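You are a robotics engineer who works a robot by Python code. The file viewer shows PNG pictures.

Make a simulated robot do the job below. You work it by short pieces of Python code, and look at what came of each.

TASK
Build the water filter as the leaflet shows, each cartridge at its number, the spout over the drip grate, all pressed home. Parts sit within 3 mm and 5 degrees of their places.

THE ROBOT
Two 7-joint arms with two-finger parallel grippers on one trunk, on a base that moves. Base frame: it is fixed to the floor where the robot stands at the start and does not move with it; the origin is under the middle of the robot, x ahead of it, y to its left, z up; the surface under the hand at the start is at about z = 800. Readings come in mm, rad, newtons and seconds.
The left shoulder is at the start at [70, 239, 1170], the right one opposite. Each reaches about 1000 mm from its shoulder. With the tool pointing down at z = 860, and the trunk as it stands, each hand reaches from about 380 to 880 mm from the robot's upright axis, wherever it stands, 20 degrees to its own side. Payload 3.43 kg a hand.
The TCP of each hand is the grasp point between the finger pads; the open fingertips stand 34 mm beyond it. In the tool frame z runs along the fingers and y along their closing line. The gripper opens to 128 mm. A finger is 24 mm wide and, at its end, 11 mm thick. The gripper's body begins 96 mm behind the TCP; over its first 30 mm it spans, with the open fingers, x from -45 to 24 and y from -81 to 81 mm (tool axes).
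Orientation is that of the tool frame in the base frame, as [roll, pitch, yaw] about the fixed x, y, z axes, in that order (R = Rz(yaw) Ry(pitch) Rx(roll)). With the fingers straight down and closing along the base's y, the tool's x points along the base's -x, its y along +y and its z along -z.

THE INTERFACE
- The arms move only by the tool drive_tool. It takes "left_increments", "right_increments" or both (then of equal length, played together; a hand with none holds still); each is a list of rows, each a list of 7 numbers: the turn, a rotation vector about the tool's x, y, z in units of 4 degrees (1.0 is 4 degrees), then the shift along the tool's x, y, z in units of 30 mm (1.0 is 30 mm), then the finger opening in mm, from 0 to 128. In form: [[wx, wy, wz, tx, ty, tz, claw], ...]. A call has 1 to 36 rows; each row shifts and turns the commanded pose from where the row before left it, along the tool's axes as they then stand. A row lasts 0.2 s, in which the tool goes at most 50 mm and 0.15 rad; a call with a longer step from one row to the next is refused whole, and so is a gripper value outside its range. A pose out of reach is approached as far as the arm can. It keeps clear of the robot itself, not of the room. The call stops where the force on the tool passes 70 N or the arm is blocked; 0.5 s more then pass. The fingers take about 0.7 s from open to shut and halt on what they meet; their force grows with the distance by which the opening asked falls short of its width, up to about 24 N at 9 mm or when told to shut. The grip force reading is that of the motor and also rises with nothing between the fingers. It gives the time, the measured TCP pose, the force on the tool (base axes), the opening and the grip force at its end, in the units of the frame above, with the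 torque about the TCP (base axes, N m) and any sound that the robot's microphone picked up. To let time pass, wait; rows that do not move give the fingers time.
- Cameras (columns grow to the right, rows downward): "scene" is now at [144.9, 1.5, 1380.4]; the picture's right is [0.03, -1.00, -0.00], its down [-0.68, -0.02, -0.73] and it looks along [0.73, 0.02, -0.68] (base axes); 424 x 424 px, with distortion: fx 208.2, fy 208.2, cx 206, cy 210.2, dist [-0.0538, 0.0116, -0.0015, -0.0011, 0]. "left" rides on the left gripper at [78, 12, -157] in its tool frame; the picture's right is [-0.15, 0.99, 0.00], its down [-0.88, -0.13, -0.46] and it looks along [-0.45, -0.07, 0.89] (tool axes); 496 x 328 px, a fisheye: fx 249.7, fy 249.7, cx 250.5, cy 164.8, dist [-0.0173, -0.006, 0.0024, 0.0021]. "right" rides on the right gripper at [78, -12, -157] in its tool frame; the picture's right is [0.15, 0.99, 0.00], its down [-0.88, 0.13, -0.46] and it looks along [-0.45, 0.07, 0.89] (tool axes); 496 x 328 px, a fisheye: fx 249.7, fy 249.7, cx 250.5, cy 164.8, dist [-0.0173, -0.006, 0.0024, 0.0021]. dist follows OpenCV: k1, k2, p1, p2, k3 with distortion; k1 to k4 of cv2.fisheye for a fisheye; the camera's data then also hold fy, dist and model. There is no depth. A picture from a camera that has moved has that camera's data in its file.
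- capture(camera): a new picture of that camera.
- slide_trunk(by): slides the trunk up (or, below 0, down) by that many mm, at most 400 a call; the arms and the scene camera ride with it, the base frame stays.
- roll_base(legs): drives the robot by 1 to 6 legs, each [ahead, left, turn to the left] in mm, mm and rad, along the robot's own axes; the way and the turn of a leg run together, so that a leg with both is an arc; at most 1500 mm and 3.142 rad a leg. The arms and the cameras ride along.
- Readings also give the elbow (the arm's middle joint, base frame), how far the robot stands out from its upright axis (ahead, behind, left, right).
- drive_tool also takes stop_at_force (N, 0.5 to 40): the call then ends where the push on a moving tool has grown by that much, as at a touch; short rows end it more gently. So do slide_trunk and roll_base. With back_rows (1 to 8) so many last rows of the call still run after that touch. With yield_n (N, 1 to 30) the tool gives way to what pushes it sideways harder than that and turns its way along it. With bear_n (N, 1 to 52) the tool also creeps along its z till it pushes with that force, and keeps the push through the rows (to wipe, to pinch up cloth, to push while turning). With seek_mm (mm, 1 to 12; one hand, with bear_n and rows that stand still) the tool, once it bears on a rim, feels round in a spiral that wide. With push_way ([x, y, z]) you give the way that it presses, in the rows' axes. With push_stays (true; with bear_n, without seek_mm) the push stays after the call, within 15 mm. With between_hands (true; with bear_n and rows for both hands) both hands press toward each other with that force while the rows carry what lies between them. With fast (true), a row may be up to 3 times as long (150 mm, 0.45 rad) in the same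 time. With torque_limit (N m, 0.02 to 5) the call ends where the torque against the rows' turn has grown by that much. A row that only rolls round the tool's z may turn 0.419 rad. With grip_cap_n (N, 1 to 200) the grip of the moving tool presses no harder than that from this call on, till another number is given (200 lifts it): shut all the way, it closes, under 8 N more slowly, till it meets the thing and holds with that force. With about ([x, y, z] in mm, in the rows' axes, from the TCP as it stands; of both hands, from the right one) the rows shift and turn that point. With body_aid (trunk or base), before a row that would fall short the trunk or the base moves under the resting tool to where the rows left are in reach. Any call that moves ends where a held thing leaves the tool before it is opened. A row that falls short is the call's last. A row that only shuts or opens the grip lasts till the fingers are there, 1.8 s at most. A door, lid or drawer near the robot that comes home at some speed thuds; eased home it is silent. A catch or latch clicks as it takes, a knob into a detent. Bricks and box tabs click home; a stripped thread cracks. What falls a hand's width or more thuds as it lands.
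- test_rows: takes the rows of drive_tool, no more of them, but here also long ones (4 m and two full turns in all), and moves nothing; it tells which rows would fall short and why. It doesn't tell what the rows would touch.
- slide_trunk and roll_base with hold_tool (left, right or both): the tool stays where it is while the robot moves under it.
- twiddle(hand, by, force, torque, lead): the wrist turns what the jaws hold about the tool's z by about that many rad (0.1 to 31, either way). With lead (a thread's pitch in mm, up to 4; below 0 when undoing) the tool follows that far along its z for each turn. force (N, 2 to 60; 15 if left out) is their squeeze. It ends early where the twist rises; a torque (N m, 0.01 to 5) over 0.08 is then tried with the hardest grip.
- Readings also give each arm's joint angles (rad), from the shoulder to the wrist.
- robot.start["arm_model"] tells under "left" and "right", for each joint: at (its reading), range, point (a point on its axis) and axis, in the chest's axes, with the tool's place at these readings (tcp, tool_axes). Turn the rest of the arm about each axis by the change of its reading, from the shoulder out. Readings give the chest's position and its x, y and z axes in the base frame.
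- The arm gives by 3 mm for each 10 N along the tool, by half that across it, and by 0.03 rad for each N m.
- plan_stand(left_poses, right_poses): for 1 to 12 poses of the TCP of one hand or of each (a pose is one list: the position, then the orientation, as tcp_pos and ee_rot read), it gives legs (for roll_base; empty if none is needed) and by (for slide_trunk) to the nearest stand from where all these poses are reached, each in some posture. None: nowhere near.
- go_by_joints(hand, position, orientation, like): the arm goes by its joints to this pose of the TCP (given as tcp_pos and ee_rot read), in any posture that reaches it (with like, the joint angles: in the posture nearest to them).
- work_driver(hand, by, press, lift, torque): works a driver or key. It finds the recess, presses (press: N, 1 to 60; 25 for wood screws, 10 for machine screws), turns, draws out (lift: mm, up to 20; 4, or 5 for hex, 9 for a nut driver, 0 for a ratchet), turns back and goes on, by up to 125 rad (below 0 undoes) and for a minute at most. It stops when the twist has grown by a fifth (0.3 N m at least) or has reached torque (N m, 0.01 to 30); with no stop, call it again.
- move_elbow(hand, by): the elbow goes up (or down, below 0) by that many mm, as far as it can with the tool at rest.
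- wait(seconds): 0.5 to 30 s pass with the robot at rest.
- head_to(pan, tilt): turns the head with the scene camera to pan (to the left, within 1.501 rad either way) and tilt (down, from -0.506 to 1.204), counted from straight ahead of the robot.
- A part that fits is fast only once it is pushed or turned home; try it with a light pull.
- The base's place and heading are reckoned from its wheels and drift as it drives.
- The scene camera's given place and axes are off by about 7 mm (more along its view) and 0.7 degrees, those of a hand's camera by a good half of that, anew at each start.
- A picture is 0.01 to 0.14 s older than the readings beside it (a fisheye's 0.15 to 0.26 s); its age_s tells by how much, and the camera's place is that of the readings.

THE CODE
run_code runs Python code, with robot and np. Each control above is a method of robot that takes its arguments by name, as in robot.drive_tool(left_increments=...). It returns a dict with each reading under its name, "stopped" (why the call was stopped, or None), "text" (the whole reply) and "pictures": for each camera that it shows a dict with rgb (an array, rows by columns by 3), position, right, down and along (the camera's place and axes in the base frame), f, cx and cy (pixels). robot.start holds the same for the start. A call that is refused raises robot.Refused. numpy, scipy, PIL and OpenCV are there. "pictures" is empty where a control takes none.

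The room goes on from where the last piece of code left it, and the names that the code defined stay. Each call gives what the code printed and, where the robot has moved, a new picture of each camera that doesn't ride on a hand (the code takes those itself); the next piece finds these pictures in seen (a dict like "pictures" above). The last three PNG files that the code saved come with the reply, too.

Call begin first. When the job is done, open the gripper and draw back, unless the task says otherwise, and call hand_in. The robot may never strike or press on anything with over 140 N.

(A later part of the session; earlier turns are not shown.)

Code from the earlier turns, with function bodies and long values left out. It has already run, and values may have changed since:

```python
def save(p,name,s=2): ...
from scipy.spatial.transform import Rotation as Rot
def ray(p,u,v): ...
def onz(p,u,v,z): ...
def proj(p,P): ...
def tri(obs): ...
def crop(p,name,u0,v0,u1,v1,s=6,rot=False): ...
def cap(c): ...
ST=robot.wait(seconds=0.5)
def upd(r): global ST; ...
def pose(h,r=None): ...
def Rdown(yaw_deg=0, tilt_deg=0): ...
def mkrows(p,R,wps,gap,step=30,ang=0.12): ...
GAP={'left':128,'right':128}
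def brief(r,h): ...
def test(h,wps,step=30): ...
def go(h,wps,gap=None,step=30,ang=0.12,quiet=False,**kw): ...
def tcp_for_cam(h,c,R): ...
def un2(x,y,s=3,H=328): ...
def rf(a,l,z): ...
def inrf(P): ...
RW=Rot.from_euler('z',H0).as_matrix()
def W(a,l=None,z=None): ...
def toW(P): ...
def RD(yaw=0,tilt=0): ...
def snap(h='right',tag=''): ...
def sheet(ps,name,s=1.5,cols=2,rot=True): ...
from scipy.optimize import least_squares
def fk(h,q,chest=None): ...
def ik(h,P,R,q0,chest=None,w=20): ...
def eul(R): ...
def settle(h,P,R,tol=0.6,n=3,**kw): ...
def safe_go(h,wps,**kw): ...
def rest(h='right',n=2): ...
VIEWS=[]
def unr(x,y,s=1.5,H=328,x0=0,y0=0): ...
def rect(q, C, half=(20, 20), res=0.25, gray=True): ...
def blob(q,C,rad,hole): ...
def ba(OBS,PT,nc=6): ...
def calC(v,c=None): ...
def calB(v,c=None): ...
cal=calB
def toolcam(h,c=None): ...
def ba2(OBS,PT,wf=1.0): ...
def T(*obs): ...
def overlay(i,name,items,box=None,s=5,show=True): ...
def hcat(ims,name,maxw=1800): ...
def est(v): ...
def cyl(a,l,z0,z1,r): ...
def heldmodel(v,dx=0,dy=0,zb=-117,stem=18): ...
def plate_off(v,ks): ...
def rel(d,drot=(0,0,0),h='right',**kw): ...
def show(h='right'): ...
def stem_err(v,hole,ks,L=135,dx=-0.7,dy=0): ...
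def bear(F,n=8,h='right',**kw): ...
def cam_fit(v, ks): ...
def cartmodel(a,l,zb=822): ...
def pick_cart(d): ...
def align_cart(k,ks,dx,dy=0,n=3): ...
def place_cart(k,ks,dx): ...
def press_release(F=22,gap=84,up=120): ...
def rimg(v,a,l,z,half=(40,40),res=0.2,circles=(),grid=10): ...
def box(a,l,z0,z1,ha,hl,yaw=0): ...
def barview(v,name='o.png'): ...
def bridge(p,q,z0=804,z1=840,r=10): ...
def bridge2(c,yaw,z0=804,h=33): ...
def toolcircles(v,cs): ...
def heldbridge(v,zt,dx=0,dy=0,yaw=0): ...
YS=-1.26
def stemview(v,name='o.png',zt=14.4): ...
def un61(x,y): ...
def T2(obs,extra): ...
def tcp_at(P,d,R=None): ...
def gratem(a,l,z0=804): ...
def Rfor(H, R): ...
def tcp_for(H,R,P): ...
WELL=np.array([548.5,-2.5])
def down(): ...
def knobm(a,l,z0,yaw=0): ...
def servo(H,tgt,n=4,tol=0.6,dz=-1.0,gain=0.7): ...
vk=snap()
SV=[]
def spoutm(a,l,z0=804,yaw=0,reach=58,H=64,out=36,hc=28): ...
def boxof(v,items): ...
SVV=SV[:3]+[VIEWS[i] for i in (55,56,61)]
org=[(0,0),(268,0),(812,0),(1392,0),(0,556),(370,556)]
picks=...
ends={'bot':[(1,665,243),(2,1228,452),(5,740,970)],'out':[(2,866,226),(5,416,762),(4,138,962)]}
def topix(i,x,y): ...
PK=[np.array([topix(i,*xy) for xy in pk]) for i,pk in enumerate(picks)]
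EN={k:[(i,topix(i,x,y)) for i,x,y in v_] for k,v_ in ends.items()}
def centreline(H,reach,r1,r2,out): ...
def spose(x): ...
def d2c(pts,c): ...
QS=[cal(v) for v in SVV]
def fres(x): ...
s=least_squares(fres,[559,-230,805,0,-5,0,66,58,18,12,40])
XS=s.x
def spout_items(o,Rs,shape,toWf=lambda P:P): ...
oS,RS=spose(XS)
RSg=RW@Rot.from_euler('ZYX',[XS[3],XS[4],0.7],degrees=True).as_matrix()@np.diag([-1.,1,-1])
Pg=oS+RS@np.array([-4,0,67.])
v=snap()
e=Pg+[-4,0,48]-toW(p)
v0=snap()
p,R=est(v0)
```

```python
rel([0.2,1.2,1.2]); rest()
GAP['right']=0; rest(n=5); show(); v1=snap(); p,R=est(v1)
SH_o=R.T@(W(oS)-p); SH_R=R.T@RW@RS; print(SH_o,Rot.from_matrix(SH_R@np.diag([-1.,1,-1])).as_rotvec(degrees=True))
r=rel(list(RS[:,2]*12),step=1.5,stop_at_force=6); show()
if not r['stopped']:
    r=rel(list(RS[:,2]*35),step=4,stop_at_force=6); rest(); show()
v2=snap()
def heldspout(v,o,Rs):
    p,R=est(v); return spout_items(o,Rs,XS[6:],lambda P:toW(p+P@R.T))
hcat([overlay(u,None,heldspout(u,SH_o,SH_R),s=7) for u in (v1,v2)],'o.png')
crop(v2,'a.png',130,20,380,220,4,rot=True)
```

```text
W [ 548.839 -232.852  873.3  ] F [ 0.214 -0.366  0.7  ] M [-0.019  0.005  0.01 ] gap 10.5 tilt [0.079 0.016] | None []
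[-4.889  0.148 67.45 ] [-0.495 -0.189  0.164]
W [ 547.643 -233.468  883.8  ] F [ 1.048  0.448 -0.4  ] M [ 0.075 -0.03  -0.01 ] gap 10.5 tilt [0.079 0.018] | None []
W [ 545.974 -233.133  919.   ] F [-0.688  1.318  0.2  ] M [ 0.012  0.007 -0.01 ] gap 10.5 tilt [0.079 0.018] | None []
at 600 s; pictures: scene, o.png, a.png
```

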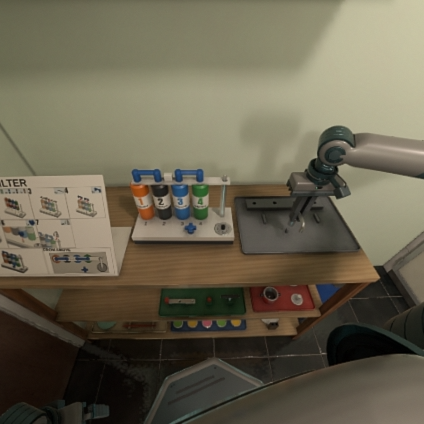

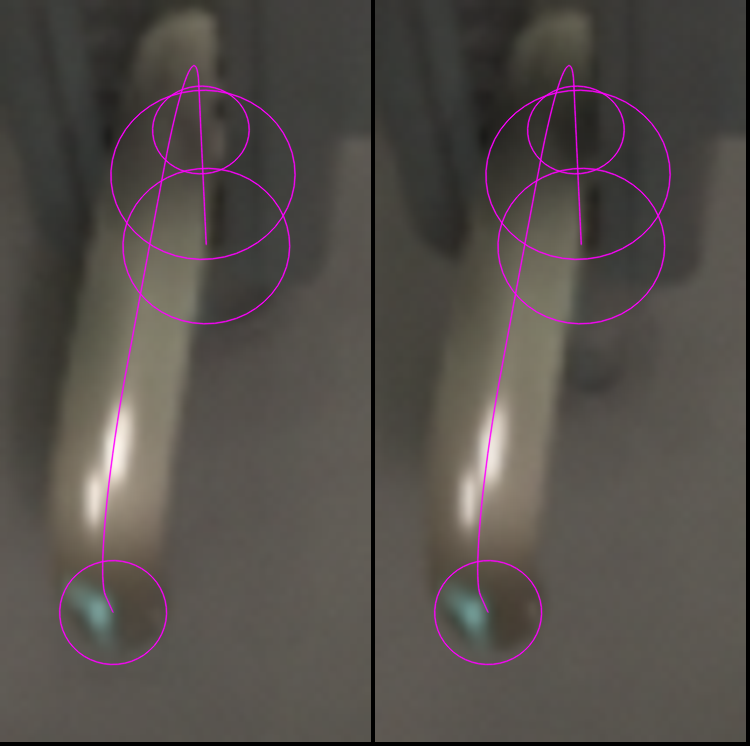

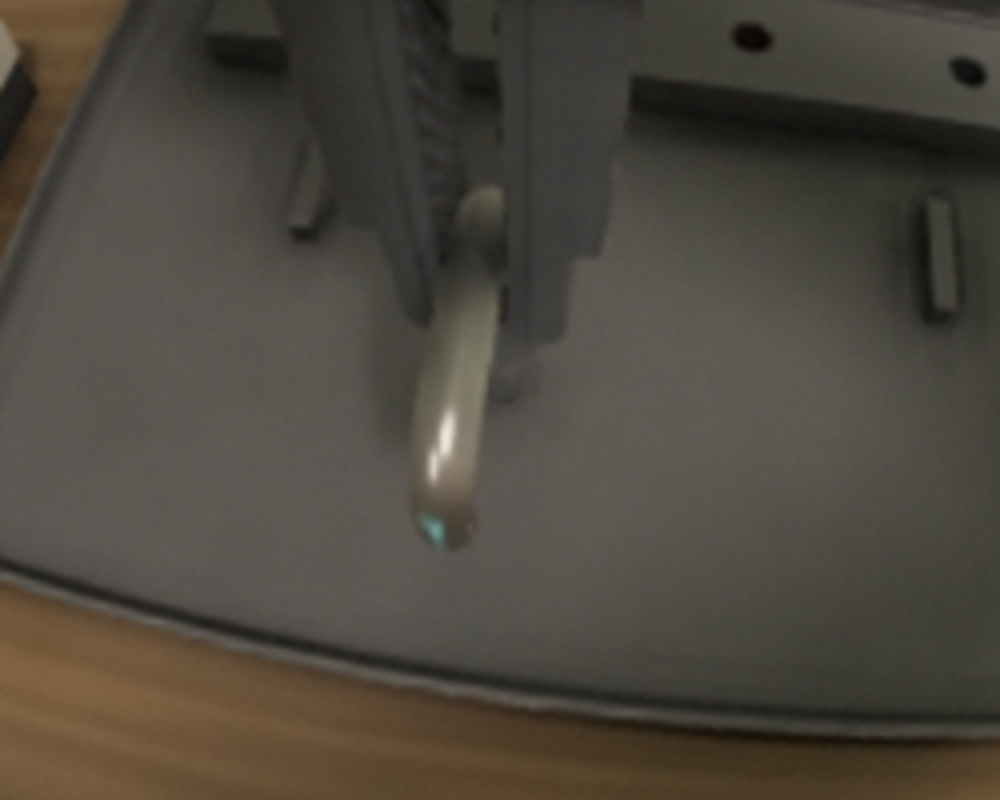

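```python
SH=[np.array([-4.8,0.0,67.45]),np.array([0.003,0,-1.])]; SH[1]/=np.linalg.norm(SH[1])
SH_Rm=Rot.from_rotvec([0,-0.003,0]).as_matrix()@np.diag([-1.,1,-1])
RF=Rfor(SH,RD(YS,0)); RIS=np.array([606.8,-3.4])
safe_go('right',[(W(550,-220,1115),RF),(tcp_for(SH,RF,[*RIS,1047]),RF)],quiet=True); rest(n=3)
v1=snap(); p,R=est(v1); print(toW(p+R@SH[0]))
go('right',[(tcp_for(SH,RF,[*RIS,1027]),RF)],quiet=True,step=4,stop_at_force=3); rest(n=3); show()
v,e=servo(SH,RIS,n=3,dz=-1)
def barend():
    c,s=np.cos(np.radians(YS)),np.sin(np.radians(YS))
    f=lambda x,y:[RIS[0]+c*x-s*y,RIS[1]+s*x+c*y,1001]
    return [('p',[f(14.3,y) for y in np.linspace(60,-14.7,8)]+[f(-14.3,y) for y in np.linspace(-14.7,60,8)]),('c',*RIS,1001,7),('c',*RIS,1019,4),('c',608.6,70.1,1034,8)]
hcat([overlay(u,None,heldspout(u,SH[0],SH_Rm)+barend()+[('c',*WELL,845,27.5)],box=(210,50,370,190),s=6) for u in (v1,v)],'o.png',maxw=2000)
```

```text
[ 607.515   -2.732 1047.57 ]
W [ 601.684   -3.45  1093.3  ] F [-0.626  0.371 -0.8  ] M [ 0.01  -0.003  0.   ] gap 10.5 tilt [-0.004 -0.003] | None []
[ 607.367   -3.177 1025.826] [-0.567 -0.223]
[ 606.27    -4.585 1026.237] [0.53  1.185]
[ 606.642   -3.614 1024.942] [0.158 0.214]
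at 609 s; pictures: scene, o.png
```

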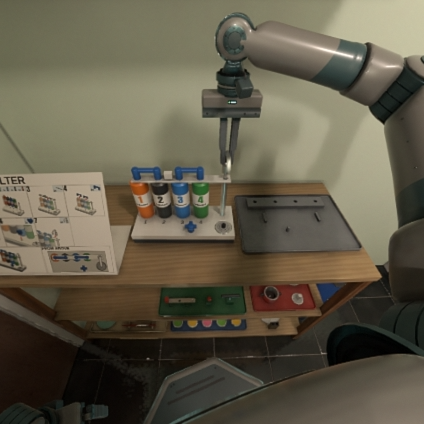

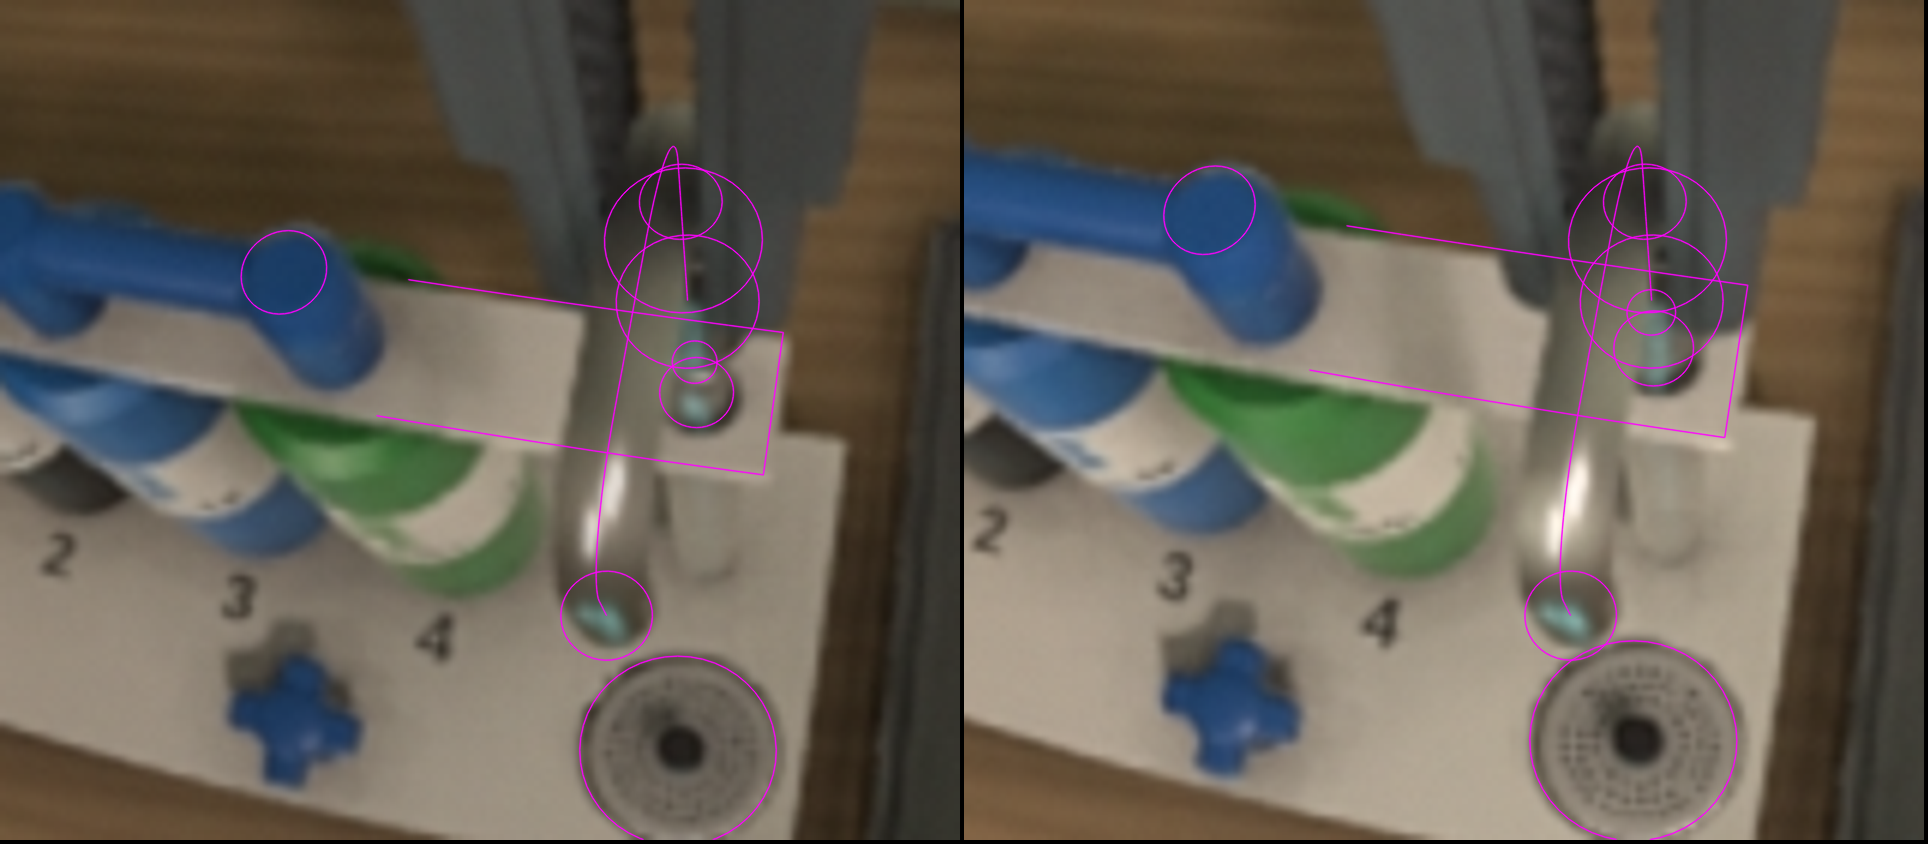

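```python
rel([-0.6,-0.2,-2],step=2,stop_at_force=3)
r=rel([0,0,-27],step=1.0,stop_at_force=4); show()
v2=snap(); p,R=est(v2); print(toW(p+R@SH[0]),(R@SH[1])@RW)
overlay(v2,'o.png',heldspout(v2,SH[0],SH_Rm)+barend()+[('c',*WELL,845,27.5)],box=(210,50,370,190),s=6)
```

```text
right t 612.6 pos [ 571.1   20.8 1083.1] rot [-3.138  0.006 -2.903] F [1.0, 0.0, -0.2] M [0.0, -0.14, 0.01] gap 10.5 gf 24.4 elb [564.1, -313.5, 1261.8] stop stopped in row 10 (right hand): the force on the tool changed by as much as was asked; the commanded pose now lies on the row's line, as far along as the tool got
    ["right joints allow a turn about the tool's z of: [1.571, -4.363]", "stopped in row 10 (right hand): the force on the tool changed by as much as was asked; the commanded pose now lies on the row's line, as far along as the tool got"]
W [ 600.422   -3.531 1083.1  ] F [ 0.967 -0.254 -0.2  ] M [-0.036 -0.135  0.01 ] gap 10.5 tilt [ 0.006 -0.004] | stopped in row 10 (right hand): the force on the tool changed by as much as was asked; the commanded pose now lies on the row's line, as far along as the tool got []
[ 606.148   -3.397 1015.518] [-0.009  0.003  1.   ]
at 613 s; pictures: scene, o.png
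```

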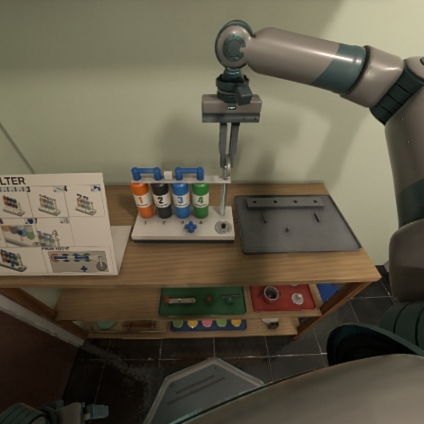

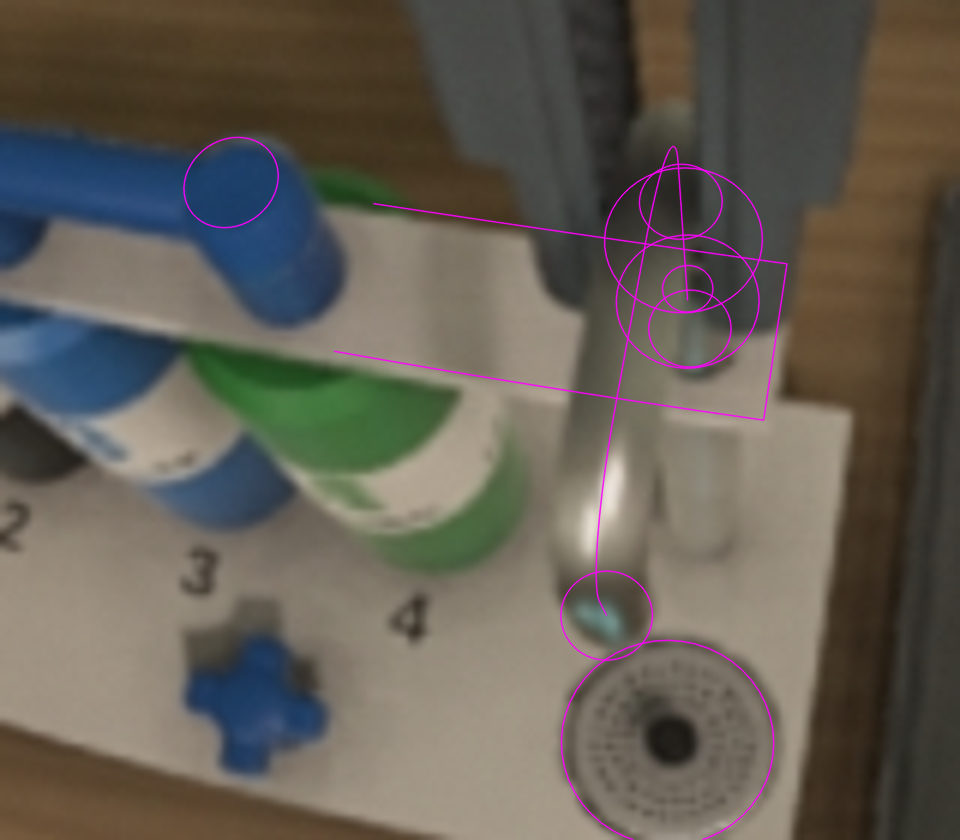

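```python
upd(robot.wait(seconds=0.6)); show()
rel([1.2,0,0],step=2); upd(robot.wait(seconds=0.6)); show()
r=rel([0,0,-17],step=0.8,stop_at_force=5); show()
v2=snap(); p,R=est(v2); print(toW(p+R@SH[0]),(R@SH[1])@RW)
```

```text
W [ 600.417   -3.944 1083.2  ] F [ 2.285  0.433 -0.6  ] M [ 0.068 -0.173  0.04 ] gap 10.5 tilt [0.002 0.001] | None []
W [ 600.804   -4.045 1084.7  ] F [0.631 0.041 0.2  ] M [ 0.016 -0.056  0.02 ] gap 10.5 tilt [-0.003 -0.001] | None []
right t 619.0 pos [ 571.5   20.7 1070.9] rot [ 3.14  -0.001 -2.902] F [-2.7, 1.0, -0.1] M [0.14, -0.05, 0.02] gap 10.5 gf 23.7 elb [563.3, -313.8, 1254.6] stop stopped in row 22 (right hand): the force on the tool changed by as much as was asked; the commanded pose now lies on the row's line, as far along as the tool got
    ["right joints allow a turn about the tool's z of: [1.571, -4.363]", 'heard: snap', "stopped in row 22 (right hand): the force on the tool changed by as much as was asked; the commanded pose now lies on the row's line, as far along as the tool got"]
W [ 600.784   -3.73  1070.9  ] F [-2.357  1.653 -0.1  ] M [ 0.123 -0.084  0.02 ] gap 10.5 tilt [-0.001  0.002] | stopped in row 22 (right hand): the force on the tool changed by as much as was asked; the commanded pose now lies on the row's line, as far along as the tool got ['heard: snap']
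[ 606.089   -4.01  1003.495] [-0.002 -0.     1.   ]
at 619 s; pictures: scene
```

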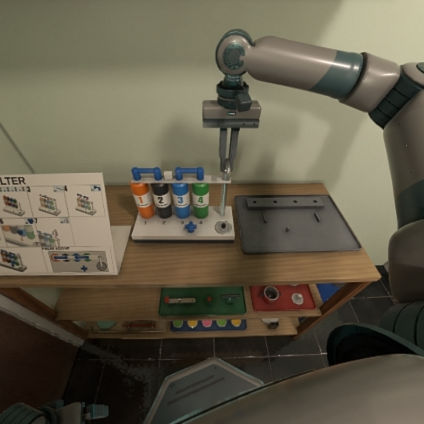

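```python
r=bear(15,n=7); r=bear(2,n=5)
GAP['right']=40; rest(n=3); show()
rel([0,0,62],step=8,stop_at_force=5); show()
GAP['right']=128; rest(n=4)
F=[]
for P,Rq in [(W(600,10,1135),RD(0)),(W(580,30,1135),RD(90)),(W(600,130,1130),RD(0))]:
    safe_go('right',[(P,Rq)],quiet=True); rest(n=3); print(toW(pose('right')[0]),toW(ST['right_elbow'])); F.append(snap())
oF=np.array([606.6,-3.6,1002.5]); RFm=Rot.from_euler('z',YS,degrees=True).as_matrix()
hcat([overlay(u,None,spout_items(oF,RFm,XS[6:])+[('c',*WELL,845,27.5)],s=5) for u in F],'o.png')
sheet(F,'s.png')
```

```text
W [ 600.712   -3.608 1070.9  ] F [-2.468 -1.523 15.5  ] M [0.003 0.051 0.05 ] gap 10.5 tilt [-0.001  0.002] | None []
W [ 600.809   -3.633 1070.9  ] F [-2.067  1.577  1.6  ] M [ 0.091 -0.086  0.02 ] gap 10.5 tilt [-0.001  0.002] | None []
W [ 601.781   -3.475 1069.4  ] F [ 0.845 -0.325 -0.2  ] M [ 0.017 -0.015  0.01 ] gap 40.4 tilt [-0.001  0.002] | None []
W [ 602.927   -5.017 1130.7  ] F [0.127 0.484 0.8  ] M [0. 0. 0.] gap 40.4 tilt [-0.003  0.002] | None []
[ 600.606   11.723 1135.7  ] [ 508.526 -307.559 1288.1  ]
[ 579.055   28.864 1134.9  ] [ 513.805 -292.196 1290.2  ]
[ 598.668  131.034 1131.4  ] [ 519.963 -197.553 1325.9  ]
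at 637 s; pictures: scene, o.png, s.png
```

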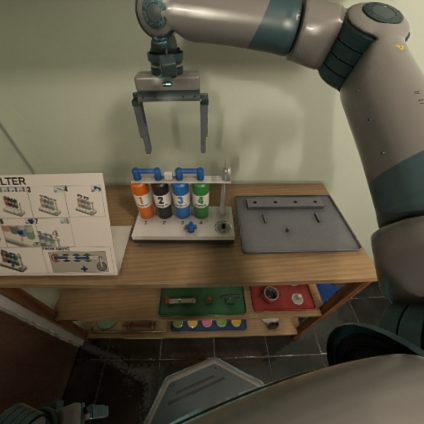

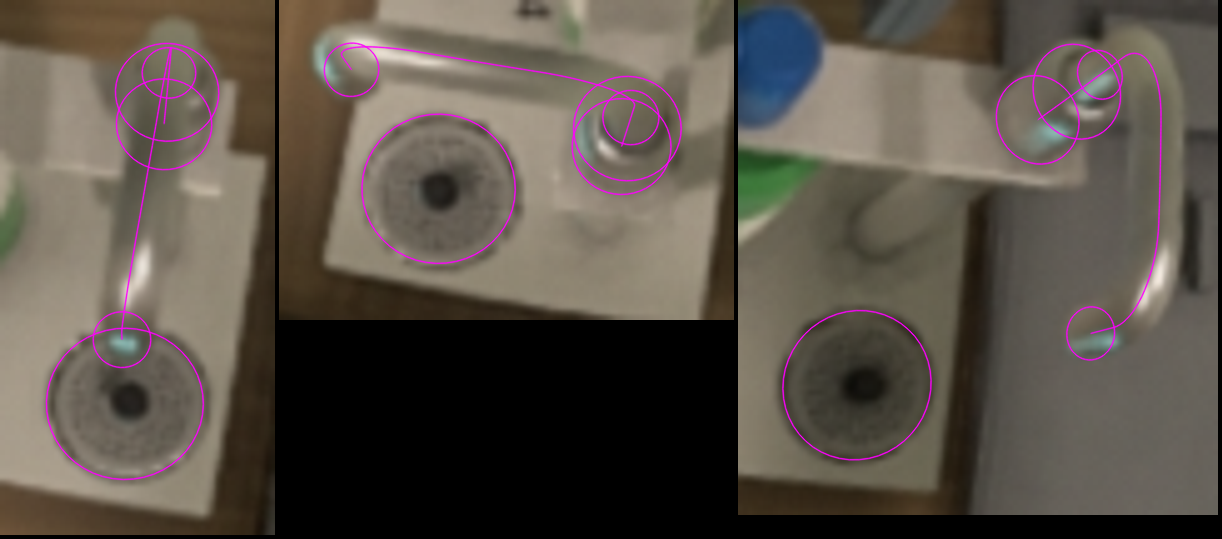

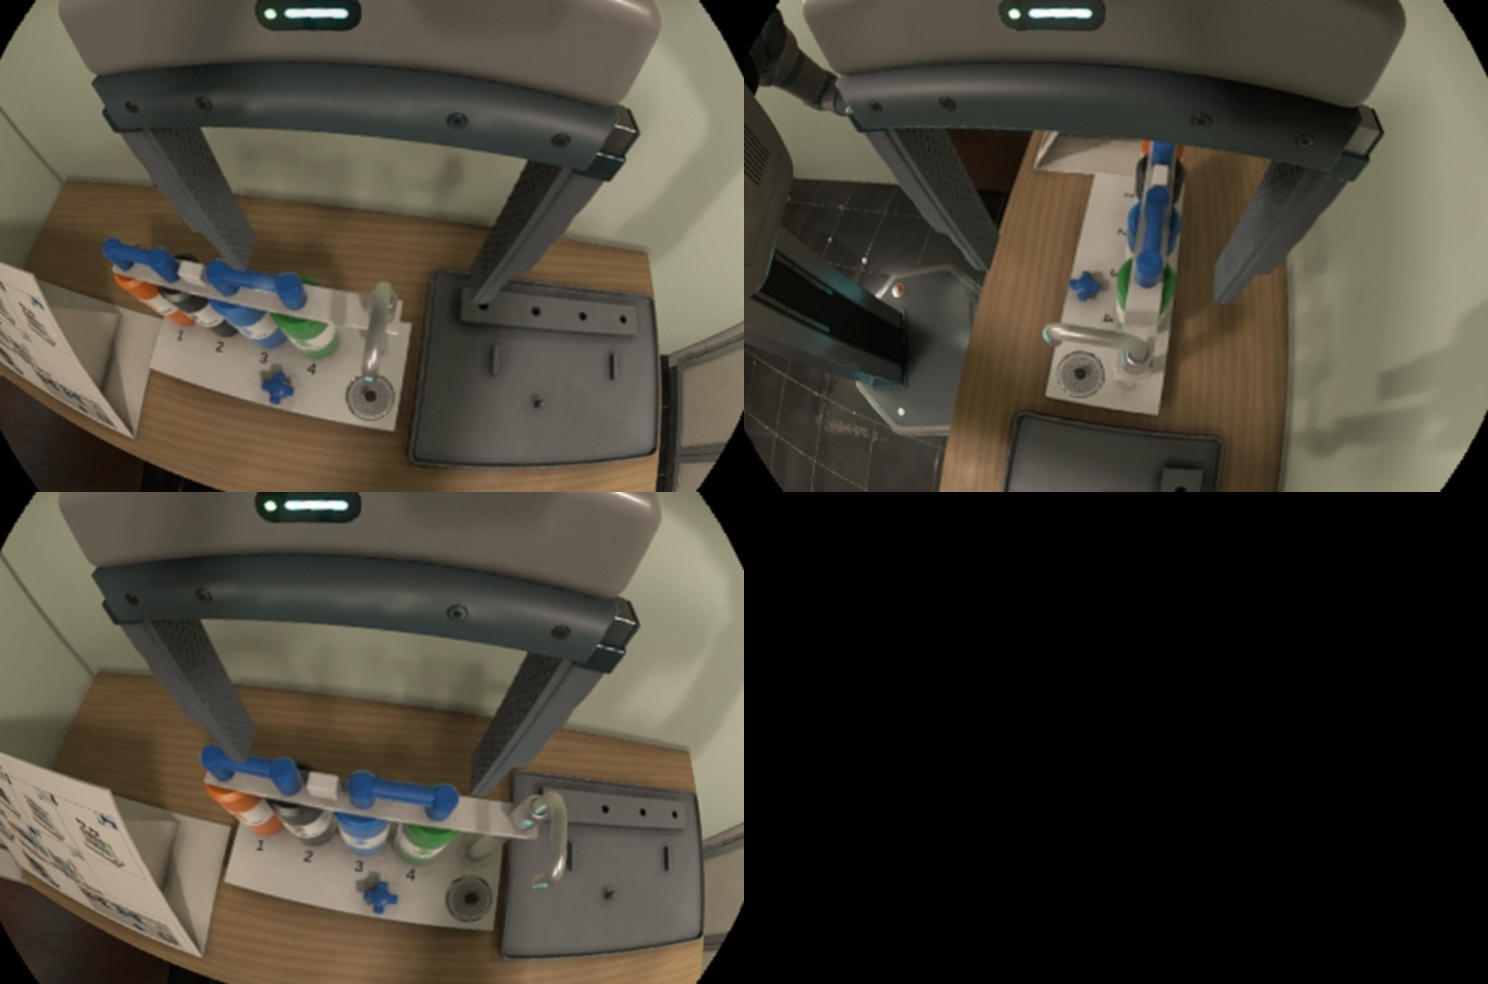

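```python
safe_go('right',[(W(540,135,1120),RD(10,20)),(W(515,130,1070),RD(0,50)),(W(505,130,1040),RD(0,72))],quiet=True); rest(n=3); va=snap(); print(toW(cal(va)['position']),toW(ST['right_elbow']),ST['right_ft_force'])
crop(va,'a.png',90,60,380,190,6,rot=True)
safe_go('right',[(W(470,125,940),RD(0,55))],quiet=True); rest(n=3); vb=snap(); print(toW(cal(vb)['position']),toW(ST['right_elbow']),ST['right_ft_force'])
crop(vb,'b.png',90,20,400,170,5.5,rot=True)
```

```text
[ 328.918  110.314 1012.823] [ 479.238   -5.907 1353.8  ] [0.2, 0.0, -0.2]
[295.899 105.022 964.221] [ 505.585   -9.522 1287.9  ] [-0.3, 0.2, 0.7]
at 643 s; pictures: scene, a.png, b.png
```

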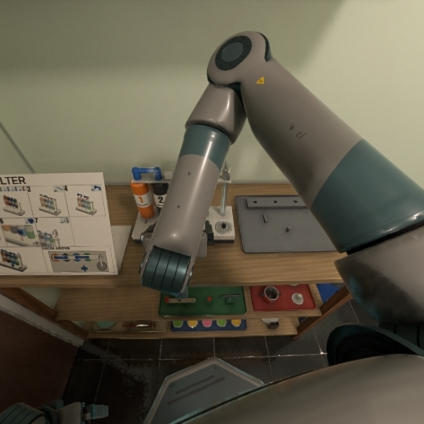

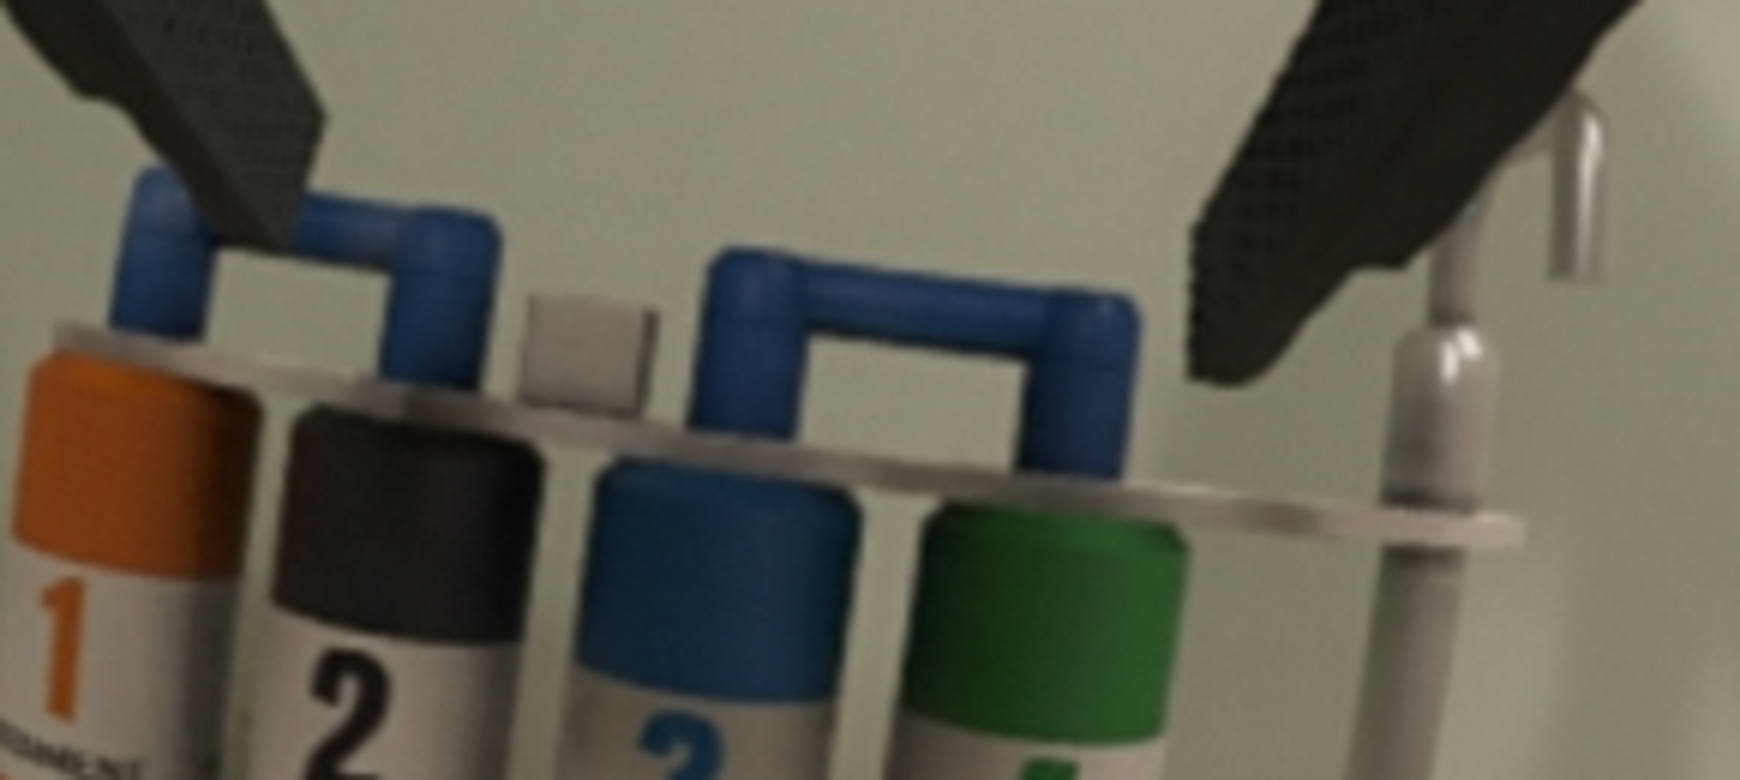

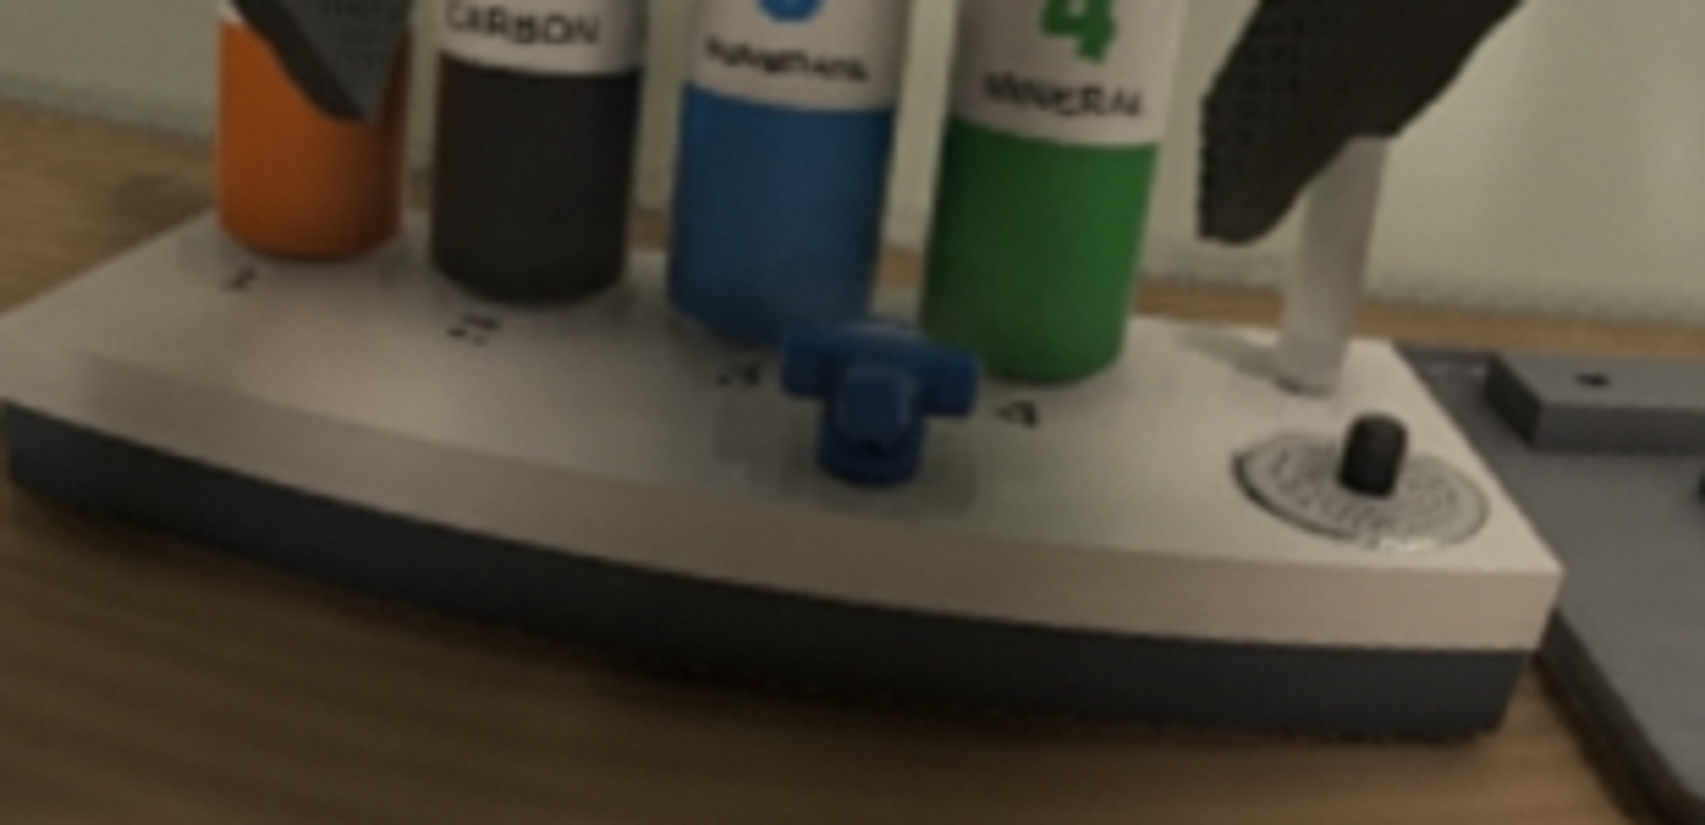

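```python
safe_go('right',[(W(460,120,1030),RD(0,30)),(W(455,60,1110),RD(10,0)),(W(480,-260,1110),RD(10,0))],quiet=True); upd(robot.wait(seconds=1.0)); show()
Sf=cap('scene'); crop(Sf,'a.png',0,130,400,300,4)
```

```text
W [ 478.715 -259.296 1107.1  ] F [0.616 0.769 0.2  ] M [0.024 0.014 0.01 ] gap 127.8 tilt [-0.001 -0.002] | None []
at 650 s; pictures: scene, a.png
```

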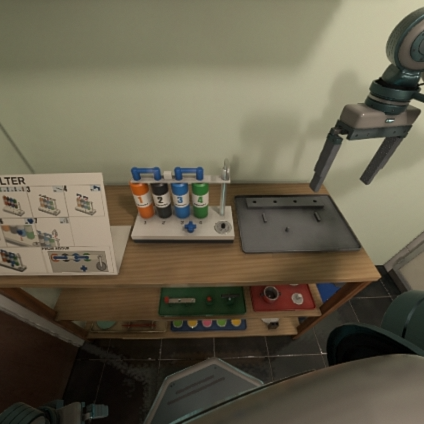

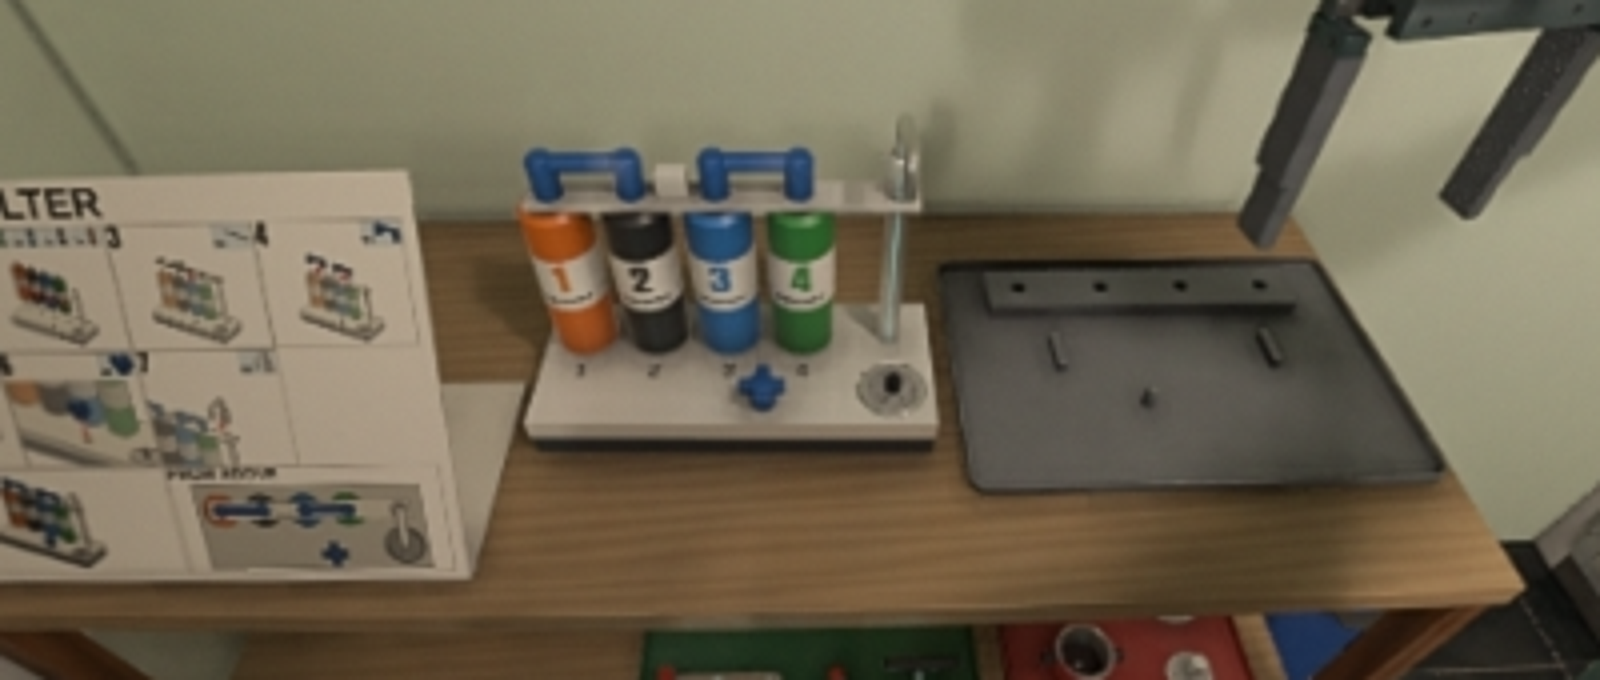

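Request:
hand_in()

```text
Handed in.
```

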